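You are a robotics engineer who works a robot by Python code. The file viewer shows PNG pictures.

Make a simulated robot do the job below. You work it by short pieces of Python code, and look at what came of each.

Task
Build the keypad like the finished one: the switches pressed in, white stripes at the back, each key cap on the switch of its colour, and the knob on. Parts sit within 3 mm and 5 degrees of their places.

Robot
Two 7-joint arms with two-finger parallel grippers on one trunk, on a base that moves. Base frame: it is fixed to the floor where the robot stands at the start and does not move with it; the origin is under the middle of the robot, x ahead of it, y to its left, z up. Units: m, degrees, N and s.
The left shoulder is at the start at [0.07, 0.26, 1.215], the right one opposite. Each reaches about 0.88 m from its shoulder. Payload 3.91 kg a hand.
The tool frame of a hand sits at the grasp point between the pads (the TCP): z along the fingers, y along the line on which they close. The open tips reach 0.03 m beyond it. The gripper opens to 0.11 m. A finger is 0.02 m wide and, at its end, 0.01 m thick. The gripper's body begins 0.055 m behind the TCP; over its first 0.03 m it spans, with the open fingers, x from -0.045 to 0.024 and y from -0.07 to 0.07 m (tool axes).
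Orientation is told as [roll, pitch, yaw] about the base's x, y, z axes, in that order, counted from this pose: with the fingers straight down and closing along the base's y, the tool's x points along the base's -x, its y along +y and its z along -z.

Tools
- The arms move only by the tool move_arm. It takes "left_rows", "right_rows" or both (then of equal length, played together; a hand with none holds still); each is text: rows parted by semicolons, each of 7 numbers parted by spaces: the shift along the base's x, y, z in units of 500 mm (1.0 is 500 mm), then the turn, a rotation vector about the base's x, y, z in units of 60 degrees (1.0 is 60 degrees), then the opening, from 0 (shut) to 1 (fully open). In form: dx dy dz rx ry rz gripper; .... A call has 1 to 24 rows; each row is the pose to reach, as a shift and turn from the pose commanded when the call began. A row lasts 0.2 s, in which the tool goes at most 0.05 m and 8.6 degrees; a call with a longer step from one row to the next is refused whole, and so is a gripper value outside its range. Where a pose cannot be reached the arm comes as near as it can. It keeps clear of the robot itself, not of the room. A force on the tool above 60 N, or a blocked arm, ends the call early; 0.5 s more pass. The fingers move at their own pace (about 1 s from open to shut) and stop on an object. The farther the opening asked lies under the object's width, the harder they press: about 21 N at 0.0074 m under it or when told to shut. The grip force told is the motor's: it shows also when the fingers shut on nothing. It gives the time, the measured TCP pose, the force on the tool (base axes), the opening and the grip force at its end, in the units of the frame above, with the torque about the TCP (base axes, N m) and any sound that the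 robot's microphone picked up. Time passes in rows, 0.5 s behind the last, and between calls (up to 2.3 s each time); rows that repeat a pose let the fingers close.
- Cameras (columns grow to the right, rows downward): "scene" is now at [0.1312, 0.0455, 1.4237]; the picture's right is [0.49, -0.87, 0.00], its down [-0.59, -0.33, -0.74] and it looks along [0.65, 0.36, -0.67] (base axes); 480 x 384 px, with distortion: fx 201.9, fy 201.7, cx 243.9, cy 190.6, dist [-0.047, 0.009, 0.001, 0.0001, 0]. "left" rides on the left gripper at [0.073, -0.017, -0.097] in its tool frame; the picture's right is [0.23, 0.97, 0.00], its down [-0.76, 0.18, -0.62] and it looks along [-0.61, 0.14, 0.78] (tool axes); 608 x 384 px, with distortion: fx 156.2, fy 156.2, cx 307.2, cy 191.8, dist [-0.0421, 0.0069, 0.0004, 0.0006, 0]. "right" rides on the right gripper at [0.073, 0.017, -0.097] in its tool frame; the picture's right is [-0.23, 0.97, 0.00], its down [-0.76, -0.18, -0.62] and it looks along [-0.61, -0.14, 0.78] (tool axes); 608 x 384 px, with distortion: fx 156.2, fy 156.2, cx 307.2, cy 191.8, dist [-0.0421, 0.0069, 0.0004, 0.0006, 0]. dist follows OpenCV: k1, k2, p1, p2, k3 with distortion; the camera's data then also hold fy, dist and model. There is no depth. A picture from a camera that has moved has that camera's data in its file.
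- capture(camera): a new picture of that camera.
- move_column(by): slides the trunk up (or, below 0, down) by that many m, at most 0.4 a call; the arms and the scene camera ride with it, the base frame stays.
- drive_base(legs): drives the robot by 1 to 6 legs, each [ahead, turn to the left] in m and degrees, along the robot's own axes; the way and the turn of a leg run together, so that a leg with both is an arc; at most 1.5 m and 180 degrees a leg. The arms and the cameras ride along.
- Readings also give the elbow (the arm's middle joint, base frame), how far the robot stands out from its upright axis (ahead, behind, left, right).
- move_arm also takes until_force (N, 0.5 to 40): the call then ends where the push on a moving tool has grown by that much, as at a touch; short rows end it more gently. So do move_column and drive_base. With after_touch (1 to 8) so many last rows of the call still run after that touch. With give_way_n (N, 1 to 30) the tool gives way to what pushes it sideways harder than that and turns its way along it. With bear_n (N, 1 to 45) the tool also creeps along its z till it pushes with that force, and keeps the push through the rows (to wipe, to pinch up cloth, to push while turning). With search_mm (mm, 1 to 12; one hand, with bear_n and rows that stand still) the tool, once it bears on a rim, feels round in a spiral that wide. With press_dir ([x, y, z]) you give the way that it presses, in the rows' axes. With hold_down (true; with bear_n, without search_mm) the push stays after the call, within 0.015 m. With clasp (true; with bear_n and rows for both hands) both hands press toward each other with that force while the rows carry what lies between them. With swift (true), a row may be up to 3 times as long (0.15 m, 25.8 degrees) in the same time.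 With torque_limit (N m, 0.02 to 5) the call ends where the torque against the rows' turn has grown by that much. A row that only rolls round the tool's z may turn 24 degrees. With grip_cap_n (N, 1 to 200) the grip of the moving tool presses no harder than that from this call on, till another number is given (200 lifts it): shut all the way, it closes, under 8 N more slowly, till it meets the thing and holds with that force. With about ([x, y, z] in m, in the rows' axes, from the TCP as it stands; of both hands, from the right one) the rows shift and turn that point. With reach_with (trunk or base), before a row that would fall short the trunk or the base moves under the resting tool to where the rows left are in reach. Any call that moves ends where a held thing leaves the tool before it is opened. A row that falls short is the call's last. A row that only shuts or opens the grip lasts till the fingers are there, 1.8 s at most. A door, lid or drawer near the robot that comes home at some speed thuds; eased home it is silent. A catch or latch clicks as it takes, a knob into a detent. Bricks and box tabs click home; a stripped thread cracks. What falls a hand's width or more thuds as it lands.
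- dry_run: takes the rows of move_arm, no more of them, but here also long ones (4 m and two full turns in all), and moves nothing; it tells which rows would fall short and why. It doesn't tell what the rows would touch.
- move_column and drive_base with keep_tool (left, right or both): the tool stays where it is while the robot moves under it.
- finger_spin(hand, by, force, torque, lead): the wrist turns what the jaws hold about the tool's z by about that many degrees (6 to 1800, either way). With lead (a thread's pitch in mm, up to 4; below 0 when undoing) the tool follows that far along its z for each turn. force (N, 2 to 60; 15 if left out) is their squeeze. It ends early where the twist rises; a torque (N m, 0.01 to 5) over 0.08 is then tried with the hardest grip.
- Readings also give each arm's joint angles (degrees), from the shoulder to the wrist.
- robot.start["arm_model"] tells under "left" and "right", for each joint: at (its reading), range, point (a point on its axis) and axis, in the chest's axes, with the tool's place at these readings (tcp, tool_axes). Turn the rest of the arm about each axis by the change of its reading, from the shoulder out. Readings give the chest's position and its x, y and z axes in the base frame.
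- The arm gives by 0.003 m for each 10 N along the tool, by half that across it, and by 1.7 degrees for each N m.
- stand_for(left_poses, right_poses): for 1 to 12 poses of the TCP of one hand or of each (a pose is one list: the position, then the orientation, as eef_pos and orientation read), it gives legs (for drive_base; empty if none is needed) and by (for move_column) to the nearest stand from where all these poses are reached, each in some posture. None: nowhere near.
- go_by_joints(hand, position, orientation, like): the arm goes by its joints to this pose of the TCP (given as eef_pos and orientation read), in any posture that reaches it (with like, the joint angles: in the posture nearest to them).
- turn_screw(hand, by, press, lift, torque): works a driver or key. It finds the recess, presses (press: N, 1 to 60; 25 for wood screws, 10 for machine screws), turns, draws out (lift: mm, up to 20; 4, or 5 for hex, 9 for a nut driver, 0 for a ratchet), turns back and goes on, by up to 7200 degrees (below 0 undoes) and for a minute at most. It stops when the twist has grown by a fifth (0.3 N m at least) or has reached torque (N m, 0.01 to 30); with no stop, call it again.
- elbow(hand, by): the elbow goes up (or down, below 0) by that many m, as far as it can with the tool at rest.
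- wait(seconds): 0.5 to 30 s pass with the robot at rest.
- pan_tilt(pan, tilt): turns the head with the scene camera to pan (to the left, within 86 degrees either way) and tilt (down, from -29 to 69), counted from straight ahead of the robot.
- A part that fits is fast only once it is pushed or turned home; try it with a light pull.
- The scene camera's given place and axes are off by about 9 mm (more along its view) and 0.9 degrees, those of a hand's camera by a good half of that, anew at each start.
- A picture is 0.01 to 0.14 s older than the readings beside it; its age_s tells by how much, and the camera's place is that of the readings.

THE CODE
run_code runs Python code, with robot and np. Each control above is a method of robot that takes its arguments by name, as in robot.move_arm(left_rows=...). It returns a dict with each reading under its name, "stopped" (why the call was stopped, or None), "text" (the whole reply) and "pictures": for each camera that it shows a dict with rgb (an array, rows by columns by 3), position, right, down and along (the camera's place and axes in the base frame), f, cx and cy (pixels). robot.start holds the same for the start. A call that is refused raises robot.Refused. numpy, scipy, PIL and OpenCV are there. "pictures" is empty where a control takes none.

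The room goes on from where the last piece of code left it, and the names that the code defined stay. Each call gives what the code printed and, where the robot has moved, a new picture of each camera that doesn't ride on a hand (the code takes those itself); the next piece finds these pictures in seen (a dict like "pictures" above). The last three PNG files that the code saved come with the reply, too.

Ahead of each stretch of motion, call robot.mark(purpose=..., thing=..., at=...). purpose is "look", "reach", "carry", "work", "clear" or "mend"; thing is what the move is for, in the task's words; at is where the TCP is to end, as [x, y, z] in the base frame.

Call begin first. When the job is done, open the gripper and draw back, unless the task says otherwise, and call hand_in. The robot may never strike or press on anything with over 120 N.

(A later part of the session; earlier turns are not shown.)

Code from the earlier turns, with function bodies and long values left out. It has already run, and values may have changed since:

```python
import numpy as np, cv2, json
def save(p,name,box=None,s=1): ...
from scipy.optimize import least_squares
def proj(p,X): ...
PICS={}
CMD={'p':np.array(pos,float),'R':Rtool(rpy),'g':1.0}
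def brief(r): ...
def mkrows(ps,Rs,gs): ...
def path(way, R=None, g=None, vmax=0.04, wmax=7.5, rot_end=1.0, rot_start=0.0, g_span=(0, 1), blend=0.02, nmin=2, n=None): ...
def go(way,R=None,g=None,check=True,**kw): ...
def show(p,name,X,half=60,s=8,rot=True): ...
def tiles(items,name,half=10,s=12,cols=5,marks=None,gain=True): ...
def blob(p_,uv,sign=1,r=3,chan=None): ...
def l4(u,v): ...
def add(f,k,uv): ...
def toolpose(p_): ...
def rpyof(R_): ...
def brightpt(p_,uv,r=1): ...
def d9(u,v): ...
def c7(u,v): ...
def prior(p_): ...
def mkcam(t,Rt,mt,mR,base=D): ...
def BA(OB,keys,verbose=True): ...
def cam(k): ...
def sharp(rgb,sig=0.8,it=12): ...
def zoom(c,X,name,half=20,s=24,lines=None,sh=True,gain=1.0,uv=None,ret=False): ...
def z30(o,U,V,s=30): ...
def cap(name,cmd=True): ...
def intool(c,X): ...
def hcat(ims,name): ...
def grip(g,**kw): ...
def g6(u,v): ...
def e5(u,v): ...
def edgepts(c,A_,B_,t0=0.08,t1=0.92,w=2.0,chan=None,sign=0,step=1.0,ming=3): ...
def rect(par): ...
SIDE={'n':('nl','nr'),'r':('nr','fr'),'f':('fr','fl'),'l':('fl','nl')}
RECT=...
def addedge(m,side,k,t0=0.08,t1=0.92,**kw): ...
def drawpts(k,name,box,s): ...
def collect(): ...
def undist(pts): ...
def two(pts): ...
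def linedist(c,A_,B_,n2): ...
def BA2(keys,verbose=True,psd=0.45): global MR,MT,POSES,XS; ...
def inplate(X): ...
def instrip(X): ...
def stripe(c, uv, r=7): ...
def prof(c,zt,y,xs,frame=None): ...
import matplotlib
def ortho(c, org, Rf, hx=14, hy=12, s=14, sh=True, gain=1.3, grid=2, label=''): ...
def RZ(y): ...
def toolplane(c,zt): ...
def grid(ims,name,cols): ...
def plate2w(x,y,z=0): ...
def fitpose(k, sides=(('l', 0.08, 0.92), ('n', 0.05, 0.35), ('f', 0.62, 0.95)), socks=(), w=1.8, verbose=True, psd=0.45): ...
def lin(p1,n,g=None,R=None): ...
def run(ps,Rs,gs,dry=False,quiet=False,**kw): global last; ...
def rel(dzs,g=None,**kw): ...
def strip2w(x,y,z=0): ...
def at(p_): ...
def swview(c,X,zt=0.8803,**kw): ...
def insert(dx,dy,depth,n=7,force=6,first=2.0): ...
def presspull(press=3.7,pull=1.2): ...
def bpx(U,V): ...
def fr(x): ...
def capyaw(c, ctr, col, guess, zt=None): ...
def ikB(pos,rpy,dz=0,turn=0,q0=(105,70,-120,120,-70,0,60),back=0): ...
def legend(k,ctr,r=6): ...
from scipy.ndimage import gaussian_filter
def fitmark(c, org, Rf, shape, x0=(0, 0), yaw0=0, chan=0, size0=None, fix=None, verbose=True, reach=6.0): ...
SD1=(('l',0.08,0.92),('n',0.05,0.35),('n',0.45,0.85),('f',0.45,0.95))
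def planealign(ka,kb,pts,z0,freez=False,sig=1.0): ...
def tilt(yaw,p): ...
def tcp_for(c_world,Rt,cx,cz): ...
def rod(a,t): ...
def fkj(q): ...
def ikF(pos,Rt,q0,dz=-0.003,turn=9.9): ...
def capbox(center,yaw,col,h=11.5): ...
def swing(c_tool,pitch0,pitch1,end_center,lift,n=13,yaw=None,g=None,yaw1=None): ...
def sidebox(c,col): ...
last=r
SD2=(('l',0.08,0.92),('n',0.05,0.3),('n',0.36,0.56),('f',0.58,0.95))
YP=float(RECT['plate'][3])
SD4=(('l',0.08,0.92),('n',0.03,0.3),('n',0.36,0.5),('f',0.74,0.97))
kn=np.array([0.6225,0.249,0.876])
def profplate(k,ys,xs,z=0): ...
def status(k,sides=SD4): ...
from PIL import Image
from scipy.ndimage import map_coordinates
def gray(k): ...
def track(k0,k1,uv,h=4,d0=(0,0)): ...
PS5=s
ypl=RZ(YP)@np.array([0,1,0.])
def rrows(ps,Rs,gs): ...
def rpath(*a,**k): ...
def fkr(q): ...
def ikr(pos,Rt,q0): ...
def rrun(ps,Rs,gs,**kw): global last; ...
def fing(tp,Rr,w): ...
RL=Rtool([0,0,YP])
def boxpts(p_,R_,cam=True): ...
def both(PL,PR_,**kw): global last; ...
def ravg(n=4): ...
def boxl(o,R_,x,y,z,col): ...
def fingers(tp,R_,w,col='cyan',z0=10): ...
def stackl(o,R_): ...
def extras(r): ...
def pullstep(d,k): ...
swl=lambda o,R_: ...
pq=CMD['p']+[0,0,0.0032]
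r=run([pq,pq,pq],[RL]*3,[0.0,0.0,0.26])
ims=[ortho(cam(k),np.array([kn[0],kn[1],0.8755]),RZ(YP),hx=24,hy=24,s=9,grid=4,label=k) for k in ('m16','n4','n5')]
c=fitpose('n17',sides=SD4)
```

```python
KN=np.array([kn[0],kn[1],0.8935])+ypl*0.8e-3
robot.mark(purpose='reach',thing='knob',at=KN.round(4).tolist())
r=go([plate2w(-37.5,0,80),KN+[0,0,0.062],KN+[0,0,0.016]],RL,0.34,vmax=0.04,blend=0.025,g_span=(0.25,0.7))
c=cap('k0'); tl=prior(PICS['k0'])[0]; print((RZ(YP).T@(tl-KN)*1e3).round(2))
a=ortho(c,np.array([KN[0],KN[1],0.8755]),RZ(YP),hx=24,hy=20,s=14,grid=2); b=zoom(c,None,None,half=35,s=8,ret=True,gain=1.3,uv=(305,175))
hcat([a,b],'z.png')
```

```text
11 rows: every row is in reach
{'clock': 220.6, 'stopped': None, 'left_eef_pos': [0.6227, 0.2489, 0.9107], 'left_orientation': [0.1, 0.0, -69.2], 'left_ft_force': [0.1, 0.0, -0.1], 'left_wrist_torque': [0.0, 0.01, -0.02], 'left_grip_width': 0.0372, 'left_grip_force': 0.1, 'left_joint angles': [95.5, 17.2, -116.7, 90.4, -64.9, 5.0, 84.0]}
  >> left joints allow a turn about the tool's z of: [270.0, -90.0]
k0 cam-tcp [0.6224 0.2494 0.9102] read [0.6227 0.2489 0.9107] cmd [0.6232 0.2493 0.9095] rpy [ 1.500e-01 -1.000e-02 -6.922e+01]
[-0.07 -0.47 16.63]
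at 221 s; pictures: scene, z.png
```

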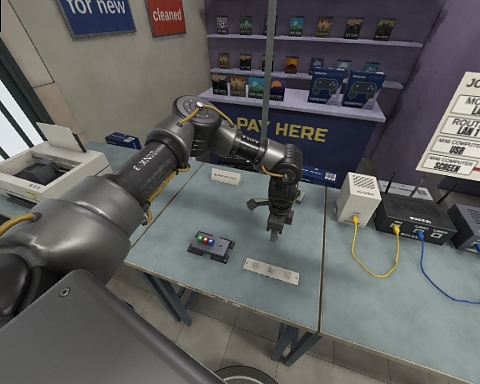

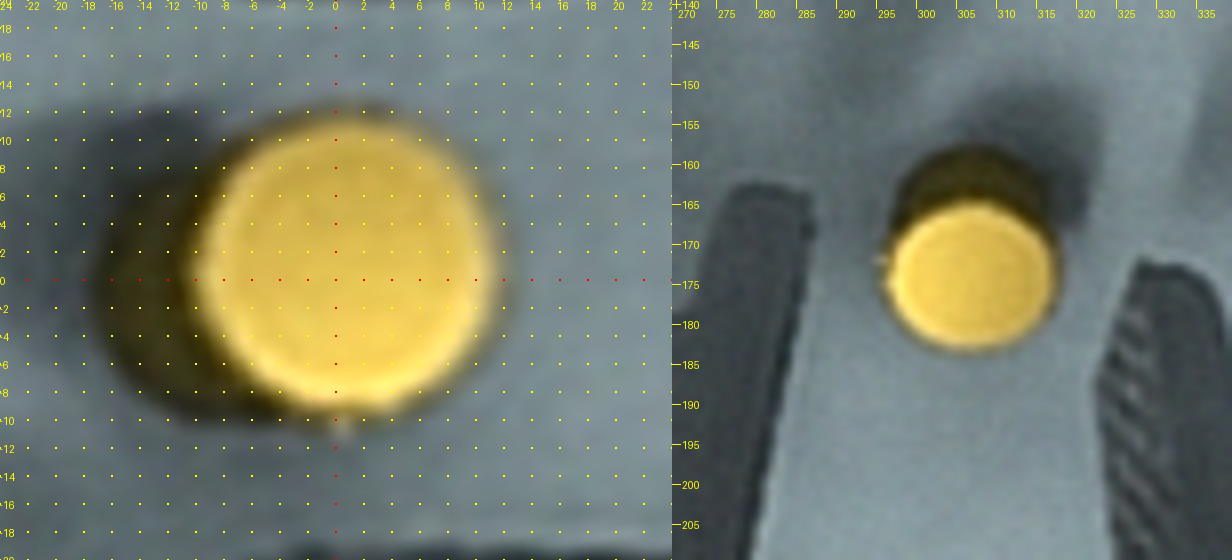

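```python
def fitdisc(c,org,Rf,x0=(0,0),r0=10.5,verbose=True):
    # centre of the knob's bright top in a plane
    P_=[]
    for a in np.radians(np.arange(0,360,10)):
        rr=np.linspace(r0-4,r0+4,41); X=np.array(org)+(np.c_[x0[0]+rr*np.cos(a),x0[1]+rr*np.sin(a),0*rr]*1e-3)@Rf.T
        q=proj(c,X); im=c['rgb'].astype(float); I=map_coordinates(im[...,0]-im[...,2],[q[:,1],q[:,0]],order=3)
        g=-np.gradient(gaussian_filter(I,2)); i=np.argmax(g); w=np.clip(g-0.5*g[i],0,None); r_=(w*rr).sum()/w.sum()
        P_.append((x0[0]+r_*np.cos(a),x0[1]+r_*np.sin(a)))
    P_=np.array(P_); f=least_squares(lambda p:np.hypot(*(P_-p[:2]).T)-p[2],[*x0,r0],loss='soft_l1',f_scale=0.2)
    if verbose: print('disc',f.x.round(2),'rms',f.fun.std().round(2))
    return f.x
d=fitdisc(c,np.array([KN[0],KN[1],0.8755]),RZ(YP),(0.5,1))
r=insert(0.4,1.0,16.0,n=4,force=5,first=5.0)
c=cap('k1'); tl=prior(PICS['k1'])[0]; print(tl)
d=fitdisc(c,np.array([tl[0],tl[1],0.8755]),RZ(YP))
if np.hypot(*d[:2])<2.2:
    r=grip(0.0); c=cap('k2')
    for z in (16,18,20): fitdisc(c,*toolplane(c,z))
a=ortho(c,*toolplane(c,18),hx=24,hy=20,s=14,grid=2); b=zoom(c,None,None,half=35,s=8,ret=True,gain=1.3,uv=(305,180))
hcat([a,b],'z.png')
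```

```text
disc [ 0.61  1.01 10.61] rms 0.08
{'clock': 221.7, 'stopped': None, 'left_eef_pos': [0.6238, 0.2491, 0.8941], 'left_orientation': [0.1, 0.0, -69.2], 'left_ft_force': [1.1, 0.4, -0.7], 'left_wrist_torque': [-0.01, 0.0, 0.01], 'left_grip_width': 0.0372, 'left_grip_force': 0.0, 'left_joint angles': [93.7, 16.7, -117.2, 88.6, -63.9, 4.0, 83.0]}
  >> left joints allow a turn about the tool's z of: [260.0, -90.0]
k1 cam-tcp [0.6239 0.2486 0.8936] read [0.6238 0.2491 0.8941] cmd [0.6243 0.2493 0.8935] rpy [ 9.000e-02 -3.000e-02 -6.922e+01]
[0.62402176 0.24899053 0.89373589]
disc [-0.46 -0.12 10.5 ] rms 0.09
{'clock': 222.5, 'stopped': None, 'left_eef_pos': [0.6243, 0.2498, 0.8939], 'left_orientation': [0.2, 0.0, -69.2], 'left_ft_force': [0.7, 0.3, 0.0], 'left_wrist_torque': [0.01, -0.02, -0.02], 'left_grip_width': 0.0212, 'left_grip_force': 20.9, 'left_joint angles': [93.7, 16.8, -117.2, 88.7, -63.9, 4.0, 82.9]}
  >> left joints allow a turn about the tool's z of: [260.0, -90.0]
k2 cam-tcp [0.624  0.2507 0.8926] read [0.6243 0.2498 0.8939] cmd [0.6243 0.2493 0.8935] rpy [  0.2   -0.   -69.26]
disc [-0.61 -0.29 10.36] rms 0.16
disc [ 7.800e-01 -1.000e-02  1.054e+01] rms 0.16
disc [ 2.09  0.26 10.7 ] rms 0.15
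at 223 s; pictures: scene, z.png
```

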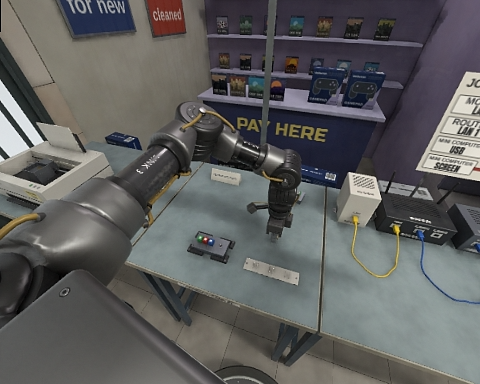

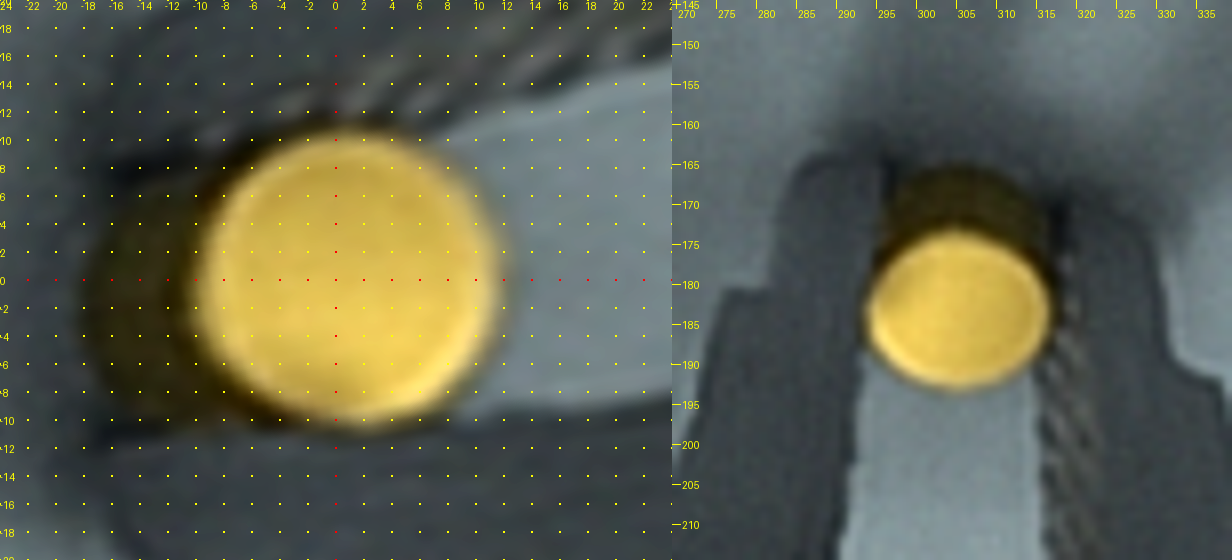

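```python
def lavg(name,n=5):
    cap(name); ims=[PICS[name]['rgb'].astype(float)]+[robot.capture(camera='left')['pictures']['left']['rgb'].astype(float) for i in range(n-1)]
    PICS[name]['rgb']=np.mean(ims,0).round().astype(np.uint8); return cam(name)
c=lavg('k3')
import matplotlib; matplotlib.use('Agg')
ims=[]
for k in ('k1','k2','k3'):
    c=cam(k); o,Rf=toolplane(c,18.2)
    xs=np.arange(-24,16,0.1); im=c['rgb'].astype(float)
    prof=np.mean([map_coordinates(im[...,0]-im[...,2],proj(c,o+(np.c_[xs,0*xs+y-0.9*(xs<-12),0*xs]*1e-3)@Rf.T)[:,::-1].T,order=3) for y in (-2,-1,0,1,2)],0)
    g=np.gradient(gaussian_filter(prof,3))
    def pk(a,b,s):
        m=(xs>a)&(xs<b); gg=s*g[m]; w=np.clip(gg-0.5*gg.max(),0,None); return round((w*xs[m]).sum()/w.sum(),2)
    print(k,'bottom',pk(-22,-14.5,1),'top near',pk(-13,-7,1),'top far',pk(8,14,-1),[fitdisc(c,o,Rf,verbose=False).round(2)])
    ims.append(ortho(c,o,Rf,hx=22,hy=16,s=10,grid=2,gain=2.2,label=k))
hcat(ims,'z.png')
```

```text
k3 cam-tcp [0.624  0.2507 0.8926] read [0.6243 0.2498 0.8939] cmd [0.6243 0.2493 0.8935] rpy [  0.2   -0.   -69.26]
Traceback (most recent call last):
  File "code157", line 5, in <module>
    import matplotlib; matplotlib.use('Agg')
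    ^^^^^^^^^^^^^^^^^
ModuleNotFoundError: No module named 'matplotlib'
at 223 s; pictures: none, as the robot has not moved
```

```python
ims=[]
for k in ('k1','k2','k3'):
    c=cam(k); o,Rf=toolplane(c,18.2)
    xs=np.arange(-24,16,0.1); im=c['rgb'].astype(float)
    prof=np.mean([map_coordinates(im[...,0]-im[...,2],proj(c,o+(np.c_[xs,0*xs+y-0.9*(xs<-14),0*xs]*1e-3)@Rf.T)[:,::-1].T,order=3) for y in (-2,-1,0,1,2)],0)
    g=np.gradient(gaussian_filter(prof,3))
    def pk(a,b,s):
        m=(xs>a)&(xs<b); gg=s*g[m]; w=np.clip(gg-0.5*gg.max(),0,None); return round((w*xs[m]).sum()/w.sum(),2)
    print(k,'bottom',pk(-22,-15.5,1),'top near',pk(-13,-7,1),'top far',pk(8,14,-1),[fitdisc(c,o,Rf,verbose=False).round(2)])
    ims.append(ortho(c,o,Rf,hx=22,hy=16,s=10,grid=2,gain=2.2,label=k))
hcat(ims,'z.png')
```

```text
k1 bottom -18.9 top near -10.93 top far 9.99 [array([-0.49, -0.15, 10.49])]
k2 bottom -17.85 top near -9.56 top far 11.51 [array([9.200e-01, 1.000e-02, 1.056e+01])]
k3 bottom -17.68 top near -9.59 top far 11.47 [array([ 0.91,  0.03, 10.56])]
at 223 s; pictures: z.png
```

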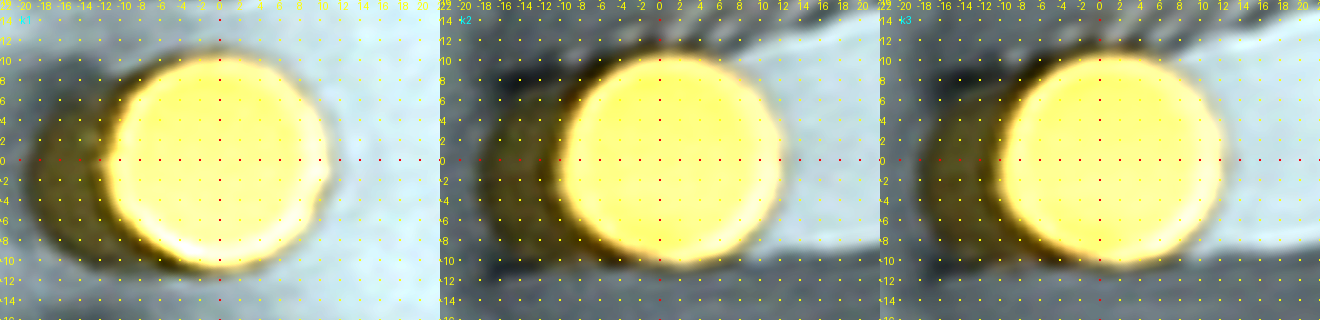

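```python
robot.mark(purpose='carry',thing='knob',at=plate2w(34.6,-0.1,34.9).round(4).tolist())
r=go([CMD['p']+[0,0,0.064],plate2w(35,-0.3,78),plate2w(34.8,-0.3,51.5)],RL,0.0,vmax=0.035,blend=0.022)
c=lavg('k4'); fitdisc(c,*toolplane(c,18.2))
print(SD1,SD2,SD4)
RR=rect(RECT['plate'])
zoom(c,None,'z.png',half=75,s=6,gain=1.3,uv=(310,140),lines=[(np.array([RR[k] for k in ('nl','nr','fr','fl','nl')]),'red'),(np.array([plate2w(35,-0.1,0),plate2w(35,-0.1,13)]),'red')])
```

```text
10 rows: every row is in reach
{'clock': 225.0, 'stopped': None, 'left_eef_pos': [0.4717, 0.3606, 0.9352], 'left_orientation': [0.1, 0.0, -69.2], 'left_ft_force': [-1.0, 0.1, 0.9], 'left_wrist_torque': [0.02, -0.04, -0.02], 'left_grip_width': 0.0212, 'left_grip_force': 21.3, 'left_joint angles': [102.0, 43.7, -120.3, 125.8, -67.1, -5.6, 89.7]}
  >> left joints allow a turn about the tool's z of: [260.0, -80.0]
k4 cam-tcp [0.4707 0.3614 0.934 ] read [0.4717 0.3606 0.9352] cmd [0.4707 0.3618 0.9336] rpy [ 1.200e-01 -4.000e-02 -6.925e+01]
disc [ 0.86  0.03 10.55] rms 0.16
(('l', 0.08, 0.92), ('n', 0.05, 0.35), ('n', 0.45, 0.85), ('f', 0.45, 0.95)) (('l', 0.08, 0.92), ('n', 0.05, 0.3), ('n', 0.36, 0.56), ('f', 0.58, 0.95)) (('l', 0.08, 0.92), ('n', 0.03, 0.3), ('n', 0.36, 0.5), ('f', 0.74, 0.97))
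z.png origin 235 65 scale 6
at 225 s; pictures: scene, z.png
```

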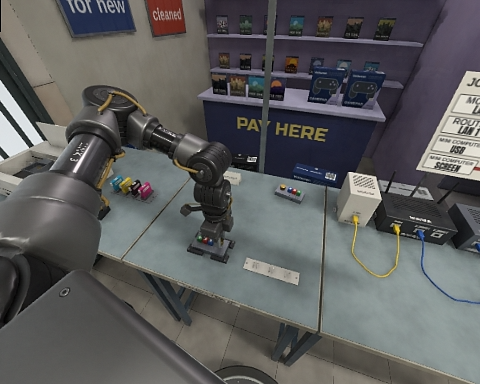

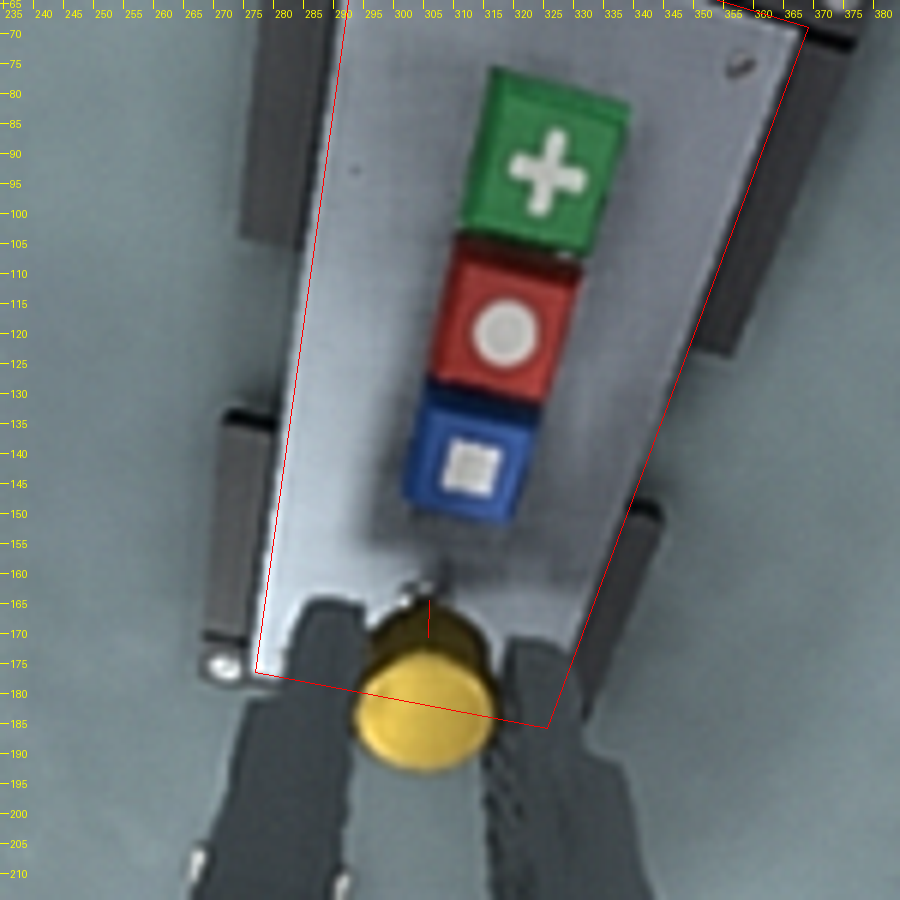

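```python
print(SIDE)
SD5=(('l',0.08,0.92),('n',0.04,0.34),('n',0.4,0.55),('n',0.62,0.88),('f',0.62,0.96),('f',0.2,0.4))
def marks(c):
    return [fitmark(c,plate2w(x,0,18.3),RZ(YP),s,(0.1,0.1),verbose=False).round(2) for x,s in ((-36.06,'cr'),(-17.03,'ci'),(2.0,'sq'))]
for psd in (0.45,1.5):
    c=fitpose('k4',sides=SD5,psd=psd); print(marks(c))
RR=rect(RECT['plate'])
a=zoom(c,None,None,half=16,s=18,gain=1.5,uv=(305,166),ret=True,lines=[(np.array([plate2w(35+5.5*np.cos(t),-0.1+5.5*np.sin(t),1.5) for t in np.linspace(0,6.29,25)]),'red')])
b=ortho(c,plate2w(35,-0.1,1.5),RZ(YP),hx=16,hy=16,s=18)
hcat([a,b],'z.png')
```

```text
{'n': ('nl', 'nr'), 'r': ('nr', 'fr'), 'f': ('fr', 'fl'), 'l': ('fl', 'nl')}
k4 shift [ 0.67  0.84  0.18  0.01 -0.01  0.02] res px [ 0.04 -0.07 -0.1  -0.05  0.05  0.14 -0.08  0.1  -0.    0.01 -0.03 -0.05] tcp in plate [34.88  0.72 52.38] cmd in plate [34.8 -0.3 51.5] rpy [ 1.400e-01 -3.000e-02 -6.923e+01]
[array([0.11, 0.03, 0.44, 4.57, 0.62]), array([ 0.3 , -0.01, -0.  ,  4.17,  0.71]), array([0.28, 0.03, 0.14, 3.69, 0.66])]
k4 shift [ 0.68  0.86  0.24  0.   -0.    0.02] res px [ 0.06 -0.06 -0.1  -0.04  0.05  0.12 -0.08  0.09  0.01  0.03 -0.02 -0.04] tcp in plate [34.87  0.74 52.44] cmd in plate [34.8 -0.3 51.5] rpy [ 1.200e-01 -4.000e-02 -6.922e+01]
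[array([0.11, 0.04, 0.45, 4.57, 0.62]), array([0.31, 0.  , 0.  , 4.17, 0.71]), array([0.3 , 0.05, 0.15, 3.69, 0.66])]
at 225 s; pictures: z.png
```

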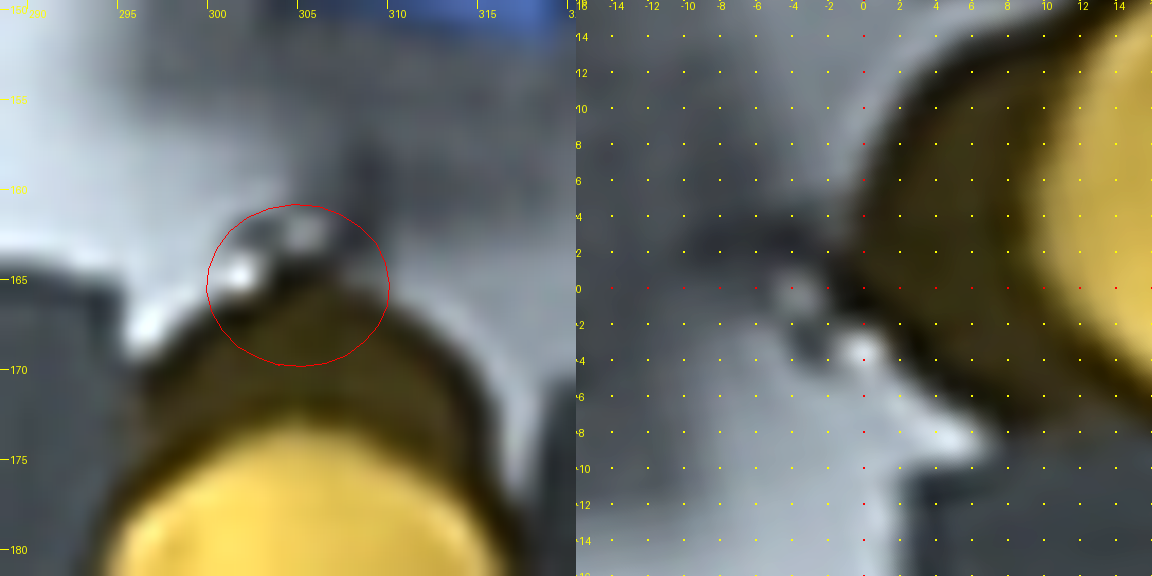

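```python
r=insert(-0.15,-0.45,19.0,n=10,force=4,first=2.0)
c=lavg('k5',3); PICS['k5']['cmd']=None
SD5=(('l',0.08,0.92),('n',0.04,0.34),('n',0.4,0.55),('n',0.62,0.8),('f',0.62,0.96),('f',0.3,0.42))
c=fitpose('k5',sides=SD5,psd=1.0); print(marks(c)); fitdisc(c,*toolplane(c,18.2)); fitdisc(c,plate2w(35,0,17.5),RZ(YP))
zoom(c,None,'z.png',half=45,s=9,gain=1.3,uv=(306,165))
```

```text
{'clock': 226.5, 'stopped': "stopped in row 5 (left hand): the force on the tool changed by as much as was asked; the commanded pose now lies on the row's line, as far along as the tool got", 'left_eef_pos': [0.4704, 0.361, 0.9277], 'left_orientation': [0.1, 0.0, -69.2], 'left_ft_force': [-0.3, -0.4, -0.6], 'left_wrist_torque': [0.0, 0.03, -0.05], 'left_grip_width': 0.0212, 'left_grip_force': 21.3, 'left_joint angles': [101.1, 43.5, -120.3, 125.6, -66.8, -6.4, 89.6]}
  >> left joints allow a turn about the tool's z of: [260.0, -80.0]
  >> stopped in row 5 (left hand): the force on the tool changed by as much as was asked; the commanded pose now lies on the row's line, as far along as the tool got
k5 cam-tcp [0.4697 0.3605 0.9286] read [0.4704 0.361  0.9277] cmd [0.4702 0.3618 0.9277] rpy [  0.11   0.   -69.23]
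k5 shift [ 0.36  0.3   0.86 -0.   -0.    0.  ] res px [ 0.06 -0.06  0.   -0.13  0.08  0.17 -0.07 -0.07  0.03  0.04 -0.07 -0.07] tcp in plate [35.41 -0.84 46.95] cmd in plate None rpy [  0.11  -0.   -69.23]
[array([0.1 , 0.08, 0.42, 4.58, 0.62]), array([ 0.32,  0.06, -0.  ,  4.18,  0.69]), array([0.26, 0.01, 0.28, 3.69, 0.7 ])]
disc [ 0.88  0.04 10.56] rms 0.17
code156:7: RuntimeWarning: invalid value encountered in scalar divide
  g=-np.gradient(gaussian_filter(I,2)); i=np.argmax(g); w=np.clip(g-0.5*g[i],0,None); r_=(w*rr).sum()/w.sum()
Traceback (most recent call last):
  File "code161", line 4, in <module>
    c=fitpose('k5',sides=SD5,psd=1.0); print(marks(c)); fitdisc(c,*toolplane(c,18.2)); fitdisc(c,plate2w(35,0,17.5),RZ(YP))
                                                                                       ~~~~~~~^^^^^^^^^^^^^^^^^^^^^^^^^^^^^
  File "code156", line 9, in fitdisc
    P_=np.array(P_); f=least_squares(lambda p:np.hypot(*(P_-p[:2]).T)-p[2],[*x0,r0],loss='soft_l1',f_scale=0.2)
                       ~~~~~~~~~~~~~^^^^^^^^^^^^^^^^^^^^^^^^^^^^^^^^^^^^^^^^^^^^^^^^^^^^^^^^^^^^^^^^^^^^^^^^^^^
ValueError: Residuals are not finite in the initial point.
at 226 s; pictures: scene
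```

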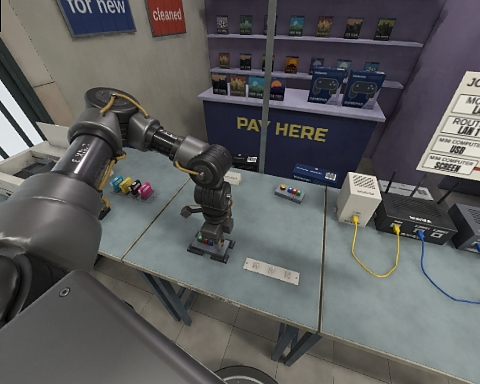

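```python
r=insert(-0.8,0.75,13.0,n=9,force=4,first=-1.0)
c=lavg('k6',3); PICS['k6']['cmd']=None
c=fitpose('k6',sides=SD5,psd=1.0); print(marks(c)); fitdisc(c,*toolplane(c,18.2))
zoom(c,None,'z.png',half=45,s=9,gain=1.3,uv=(306,165))
```

```text
{'clock': 229.0, 'stopped': "stopped in row 9 (left hand): the force on the tool changed by as much as was asked; the commanded pose now lies on the row's line, as far along as the tool got", 'left_eef_pos': [0.4713, 0.3628, 0.9177], 'left_orientation': [0.2, 0.0, -69.2], 'left_ft_force': [0.4, 0.2, 0.2], 'left_wrist_torque': [0.01, 0.01, 0.0], 'left_grip_width': 0.0212, 'left_grip_force': 20.4, 'left_joint angles': [99.4, 43.6, -120.5, 124.6, -66.2, -7.7, 88.5]}
  >> left joints allow a turn about the tool's z of: [260.0, -80.0]
  >> heard: snap
  >> stopped in row 9 (left hand): the force on the tool changed by as much as was asked; the commanded pose now lies on the row's line, as far along as the tool got
k6 cam-tcp [0.4689 0.3635 0.9178] read [0.4713 0.3628 0.9177] cmd [0.4707 0.3628 0.9177] rpy [ 1.500e-01 -2.000e-02 -6.926e+01]
k6 shift [ 0.56 -0.47  0.45  0.    0.    0.05] res px [ 0.05 -0.04 -0.17 -0.07 -0.    0.07  0.16  0.06 -0.01  0.02 -0.03 -0.01] tcp in plate [33.97 -0.08 36.11] cmd in plate None rpy [ 1.500e-01 -1.000e-02 -6.921e+01]
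[array([0.12, 0.07, 0.4 , 4.57, 0.6 ]), array([0.36, 0.07, 0.  , 4.18, 0.67]), array([0.31, 0.04, 0.63, 3.69, 0.7 ])]
disc [ 0.85  0.03 10.52] rms 0.14
z.png origin 261 120 scale 9
at 229 s; pictures: scene, z.png
```

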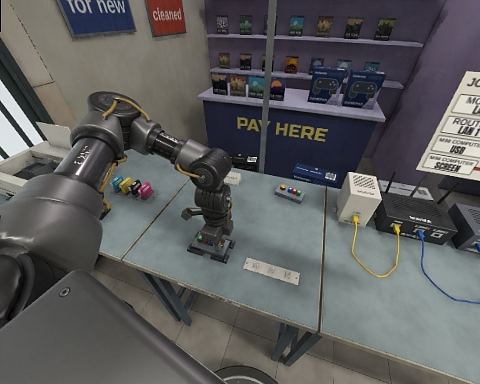

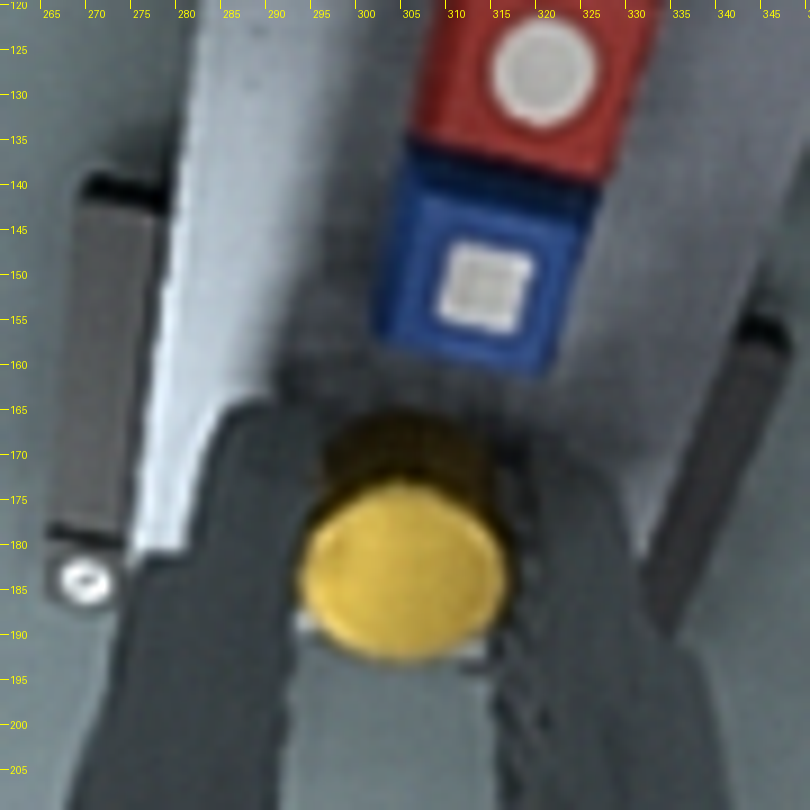

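```python
robot.mark(purpose='work',thing='knob',at=plate2w(34.2,0,35.6).round(4).tolist())
r=rel([-1.8,-3.6,-3.6,-3.6]); print(r['left_mean force'])
c=lavg('k7',2); PICS['k7']['cmd']=None; c=fitpose('k7',sides=SD5,psd=1.0); fitdisc(c,*toolplane(c,18.2))
r=rel([2.2,4.0,4.8,4.8,4.8]); print(r['left_mean force'])
c=lavg('k8',2); PICS['k8']['cmd']=None; c=fitpose('k8',sides=SD5,psd=1.0); fitdisc(c,*toolplane(c,18.2)); print(marks(c)); fitdisc(c,plate2w(35,0,17.5),RZ(YP))
```

```text
{'clock': 229.9, 'stopped': None, 'left_eef_pos': [0.4712, 0.3628, 0.9177], 'left_orientation': [0.5, 0.0, -69.2], 'left_ft_force': [2.6, 0.7, 7.3], 'left_wrist_torque': [0.03, -0.04, 0.01], 'left_grip_width': 0.0212, 'left_grip_force': 20.8, 'left_joint angles': [99.3, 43.7, -120.4, 124.7, -66.2, -8.0, 88.6]}
  >> left joints allow a turn about the tool's z of: [260.0, -80.0]
[1.91, 1.3, 8.17]
k7 cam-tcp [0.47   0.3626 0.9178] read [0.4712 0.3628 0.9177] cmd [0.4707 0.3628 0.9141] rpy [ 4.400e-01 -3.000e-02 -6.916e+01]
k7 shift [-0.12 -0.06  0.44  0.    0.    0.03] res px [ 0.08 -0.07 -0.13 -0.03 -0.02  0.07  0.03  0.11  0.    0.   -0.07  0.05] tcp in plate [33.97 -0.23 36.11] cmd in plate None rpy [ 4.400e-01 -3.000e-02 -6.913e+01]
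disc [ 0.83  0.04 10.53] rms 0.16
{'clock': 231.0, 'stopped': None, 'left_eef_pos': [0.4705, 0.3639, 0.9195], 'left_orientation': [0.0, -0.2, -69.1], 'left_ft_force': [-0.3, -0.1, -2.9], 'left_wrist_torque': [-0.04, -0.01, 0.01], 'left_grip_width': 0.0212, 'left_grip_force': 20.6, 'left_joint angles': [99.5, 43.7, -120.3, 124.7, -66.4, -7.6, 88.6]}
  >> left joints allow a turn about the tool's z of: [260.0, -80.0]
[-0.16, -0.22, -2.98]
k8 cam-tcp [0.4703 0.3634 0.9184] read [0.4705 0.3639 0.9195] cmd [0.4707 0.3628 0.9189] rpy [ 6.000e-02 -1.200e-01 -6.919e+01]
k8 shift [ 0.28 -0.77 -0.11  0.01  0.    0.04] res px [ 0.05 -0.04 -0.2  -0.02 -0.04  0.05  0.09  0.19  0.01 -0.06 -0.03  0.11] tcp in plate [3.377e+01 2.000e-02 3.676e+01] cmd in plate None rpy [ 6.000e-02 -1.100e-01 -6.915e+01]
disc [ 0.78  0.06 10.57] rms 0.17
[array([-0.12,  0.13,  0.42,  4.58,  0.61]), array([0.13, 0.13, 0.  , 4.18, 0.68]), array([0.21, 0.16, 0.24, 3.72, 0.7 ])]
disc [ 0.34  0.25 10.67] rms 0.17
at 231 s; pictures: scene
```

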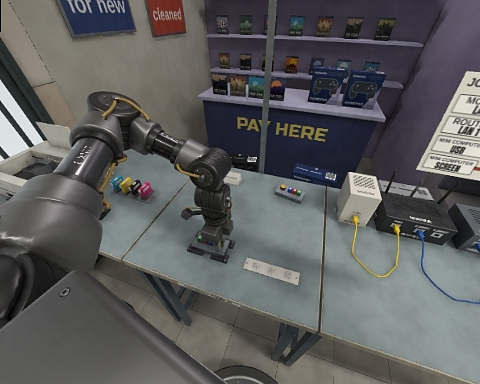

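```python
END=plate2w(35,0,185)
robot.mark(purpose='clear',thing='knob',at=END.round(4).tolist())
pq=CMD['p']-[0,0,0.0014]
r=run([pq,pq,pq],[RL]*3,[0.0,0.0,0.33])
c=lavg('k9',3); PICS['k9']['cmd']=None; c=fitpose('k9',sides=SD5,psd=1.0); print(marks(c)); fitdisc(c,plate2w(35,0,17.5),RZ(YP))
r=go([END],RL,0.8,vmax=0.04,g_span=(0.3,1.0))
c=lavg('k10',5)
zoom(c,None,'z.png',half=60,s=8,gain=1.2,uv=(315,105))
s=[robot.capture(camera='scene')['pictures']['scene'] for i in range(4)]; sa=dict(s[0]); sa['rgb']=np.mean([p['rgb'].astype(float) for p in s],0).round().astype(np.uint8)
save(sa,'s0.png',box=(170,160,330,295),s=7)
```

```text
{'clock': 231.9, 'stopped': None, 'left_eef_pos': [0.4704, 0.3615, 0.9177], 'left_orientation': [0.2, 0.0, -69.1], 'left_ft_force': [-0.1, -0.1, 0.9], 'left_wrist_torque': [0.02, 0.01, -0.04], 'left_grip_width': 0.036, 'left_grip_force': 0.1, 'left_joint angles': [99.4, 43.6, -120.3, 124.7, -66.4, -7.7, 88.8]}
  >> left joints allow a turn about the tool's z of: [260.0, -80.0]
k9 cam-tcp [0.4693 0.3625 0.9176] read [0.4704 0.3615 0.9177] cmd [0.4707 0.3628 0.9175] rpy [ 1.70e-01 -4.00e-02 -6.92e+01]
k9 shift [ 0.55  0.51  0.84  0.   -0.    0.04] res px [ 0.05 -0.05 -0.14 -0.03 -0.01  0.08 -0.18  0.73  0.    0.01 -0.08  0.01] tcp in plate [34.05 -0.39 36.43] cmd in plate None rpy [ 1.700e-01 -3.000e-02 -6.916e+01]
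[array([0.09, 0.09, 0.87, 4.56, 0.61]), array([0.33, 0.1 , 0.  , 4.17, 0.69]), array([0.27, 0.1 , 0.17, 3.69, 0.72])]
disc [ 0.06 -0.05 10.62] rms 0.16
5 rows: every row is in reach
{'clock': 233.4, 'stopped': None, 'left_eef_pos': [0.4705, 0.3612, 1.0682], 'left_orientation': [0.3, -0.1, -69.1], 'left_ft_force': [0.1, 0.1, 0.0], 'left_wrist_torque': [0.05, -0.01, 0.0], 'left_grip_width': 0.0878, 'left_grip_force': 0.1, 'left_joint angles': [122.8, 44.8, -117.4, 131.4, -72.5, 14.6, 94.3]}
  >> left joints allow a turn about the tool's z of: [260.0, -70.0]
k10 cam-tcp [0.4687 0.3605 1.0691] read [0.4705 0.3612 1.0682] cmd [0.4711 0.3618 1.0671] rpy [  0.29  -0.11 -69.22]
z.png origin 255 45 scale 8
at 233 s; pictures: scene, z.png, s0.png
```

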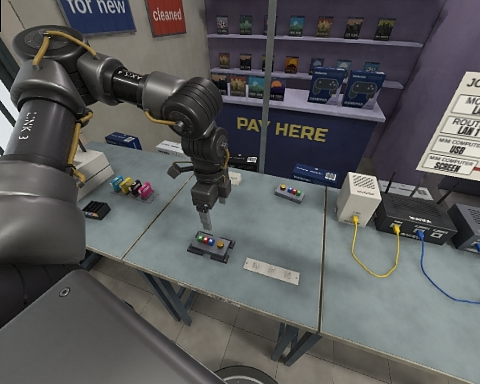

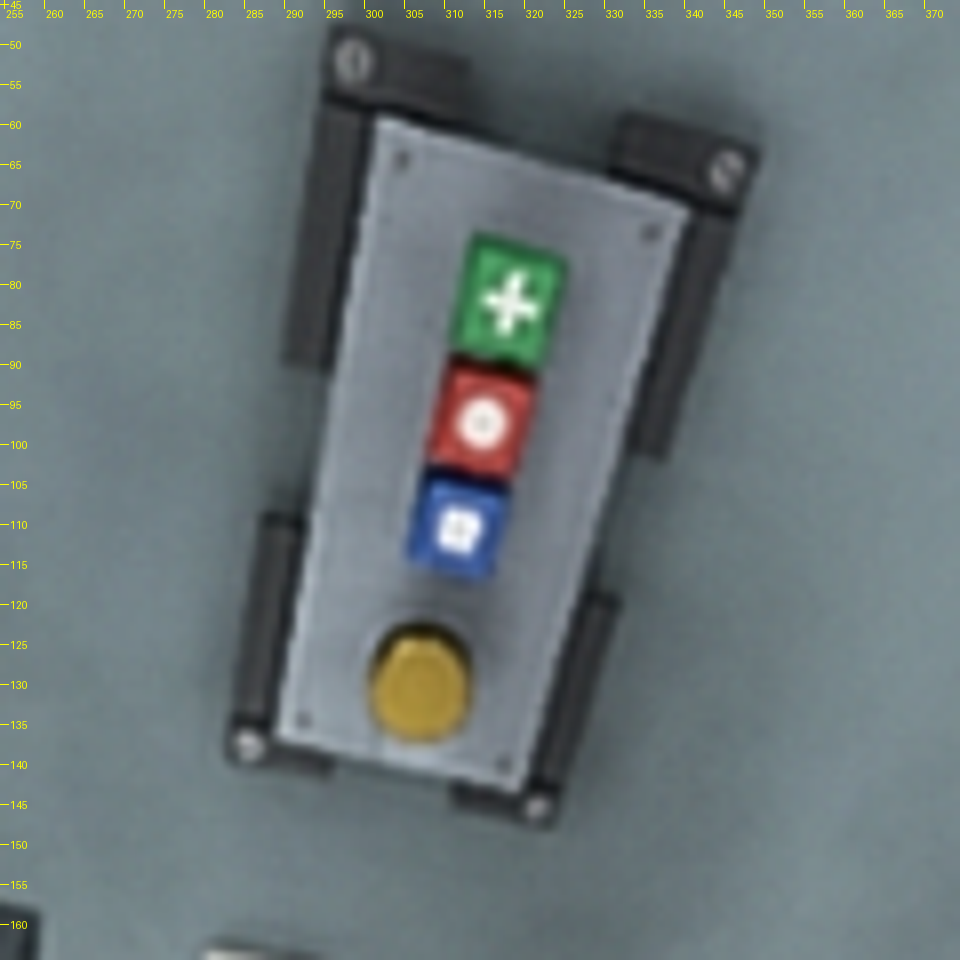

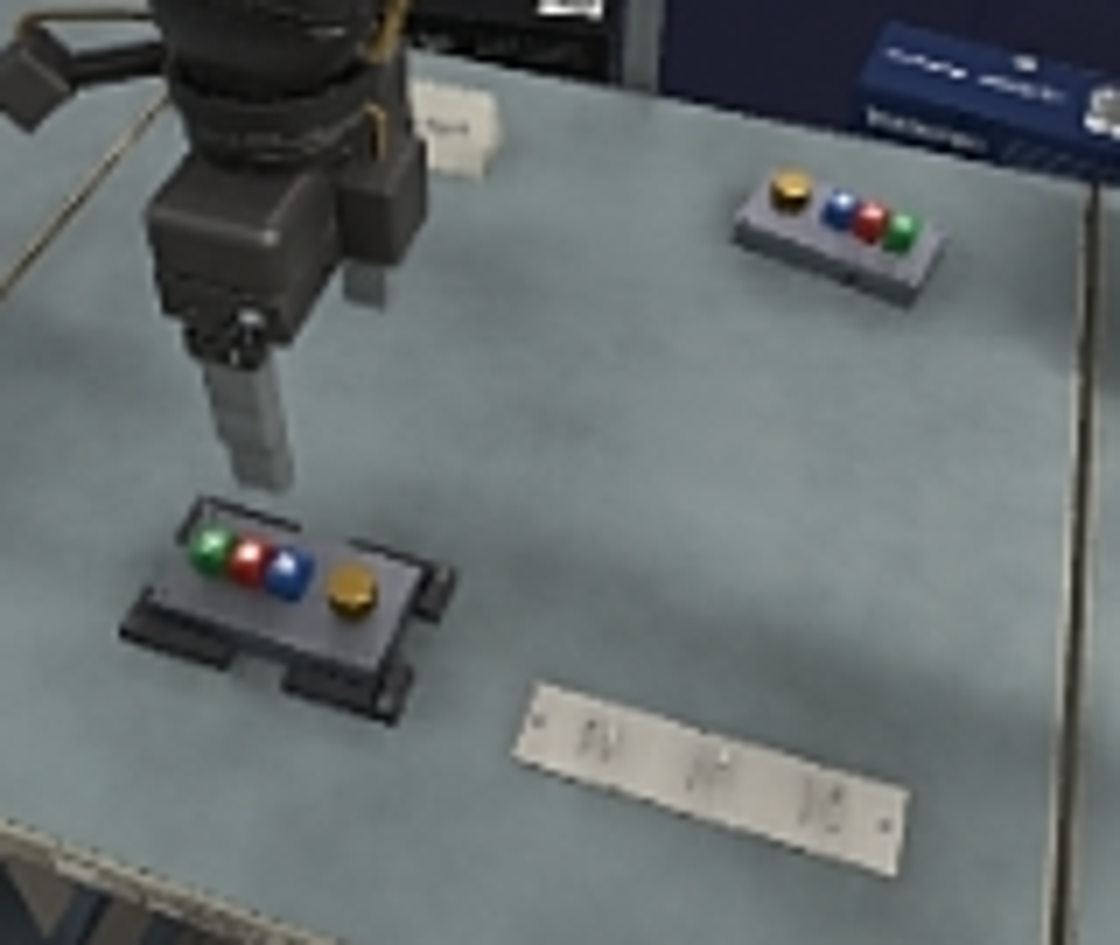

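```python
PICS['k10']['cmd']=None
c=fitpose('k10',sides=(('l',0.1,0.9),('r',0.1,0.9),('n',0.05,0.95),('f',0.05,0.95)),psd=2.0,w=2.5); print(marks(c)); fitdisc(c,plate2w(35,0,17.5),RZ(YP))
ims=[Image.fromarray(p['rgb']).crop((40,110,480,340)).resize((1100,575),Image.BICUBIC) for p in (PS5,sa)]
grid(ims,'cmp.png',1)
Image.fromarray(robot.start['pictures']['scene']['rgb']).resize((1080,864),Image.BICUBIC).save('s0.png')
print(last['left_grip_width'],last['right_grip_width'])
```

```text
k10 shift [ 0.21  0.61  0.57  0.   -0.   -0.  ] res px [ 0.05 -0.06  0.05 -0.08 -0.04  0.07  0.02  0.  ] tcp in plate [ 34.84  -1.3  187.16] cmd in plate None rpy [  0.3   -0.11 -69.23]
[array([0.15, 0.02, 0.13, 4.73, 0.69]), array([0.43, 0.05, 0.  , 4.42, 0.81]), array([ 0.31,  0.1 , -1.86,  3.89,  0.8 ])]
disc [-0.7  -0.26 10.56] rms 0.27
0.0878 0.1101
at 233 s; pictures: cmp.png, s0.png
```

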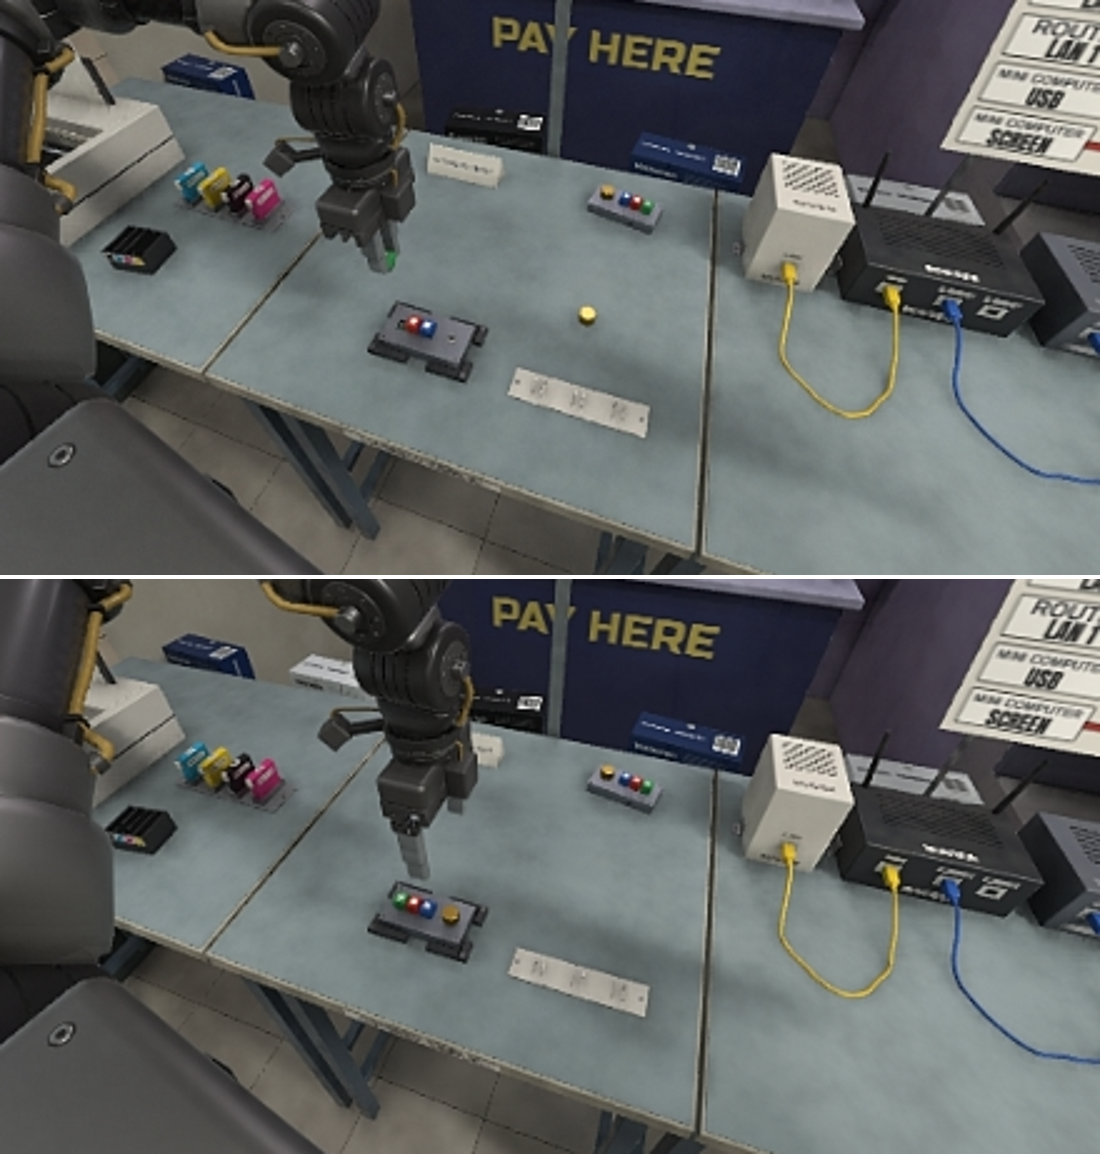

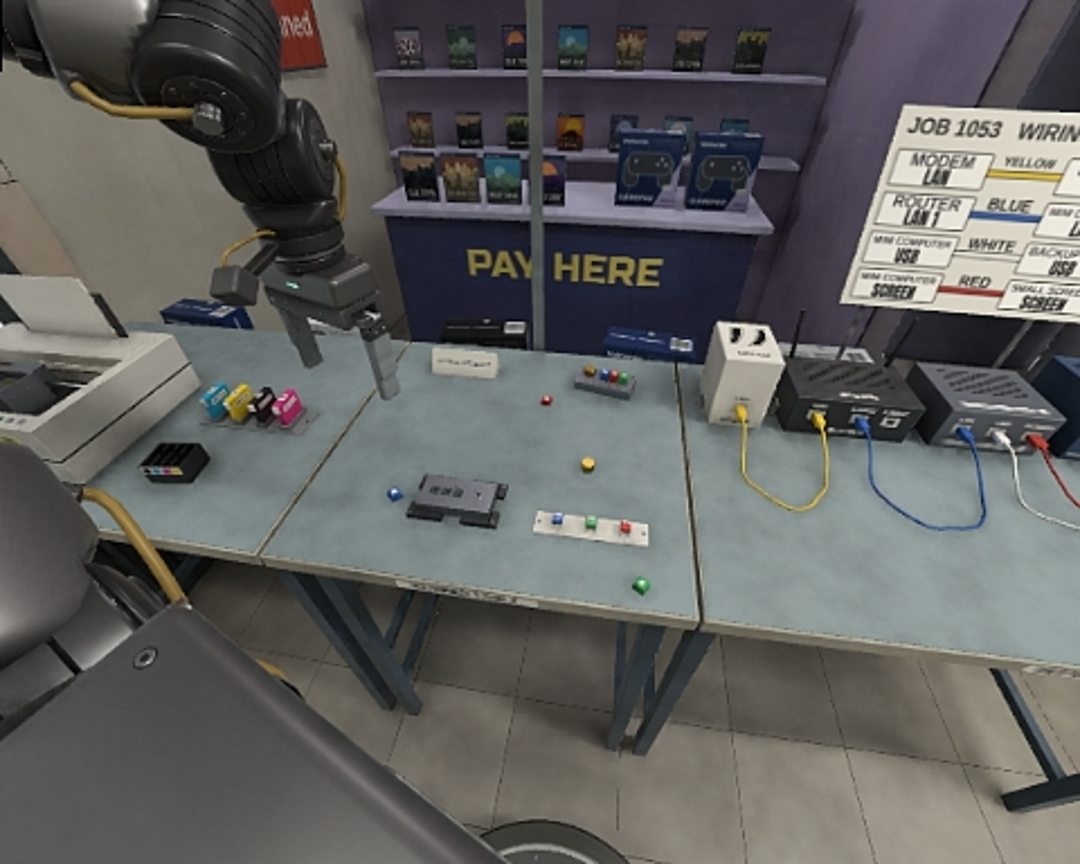

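Request:
hand_in()

```text
Handed in.
```

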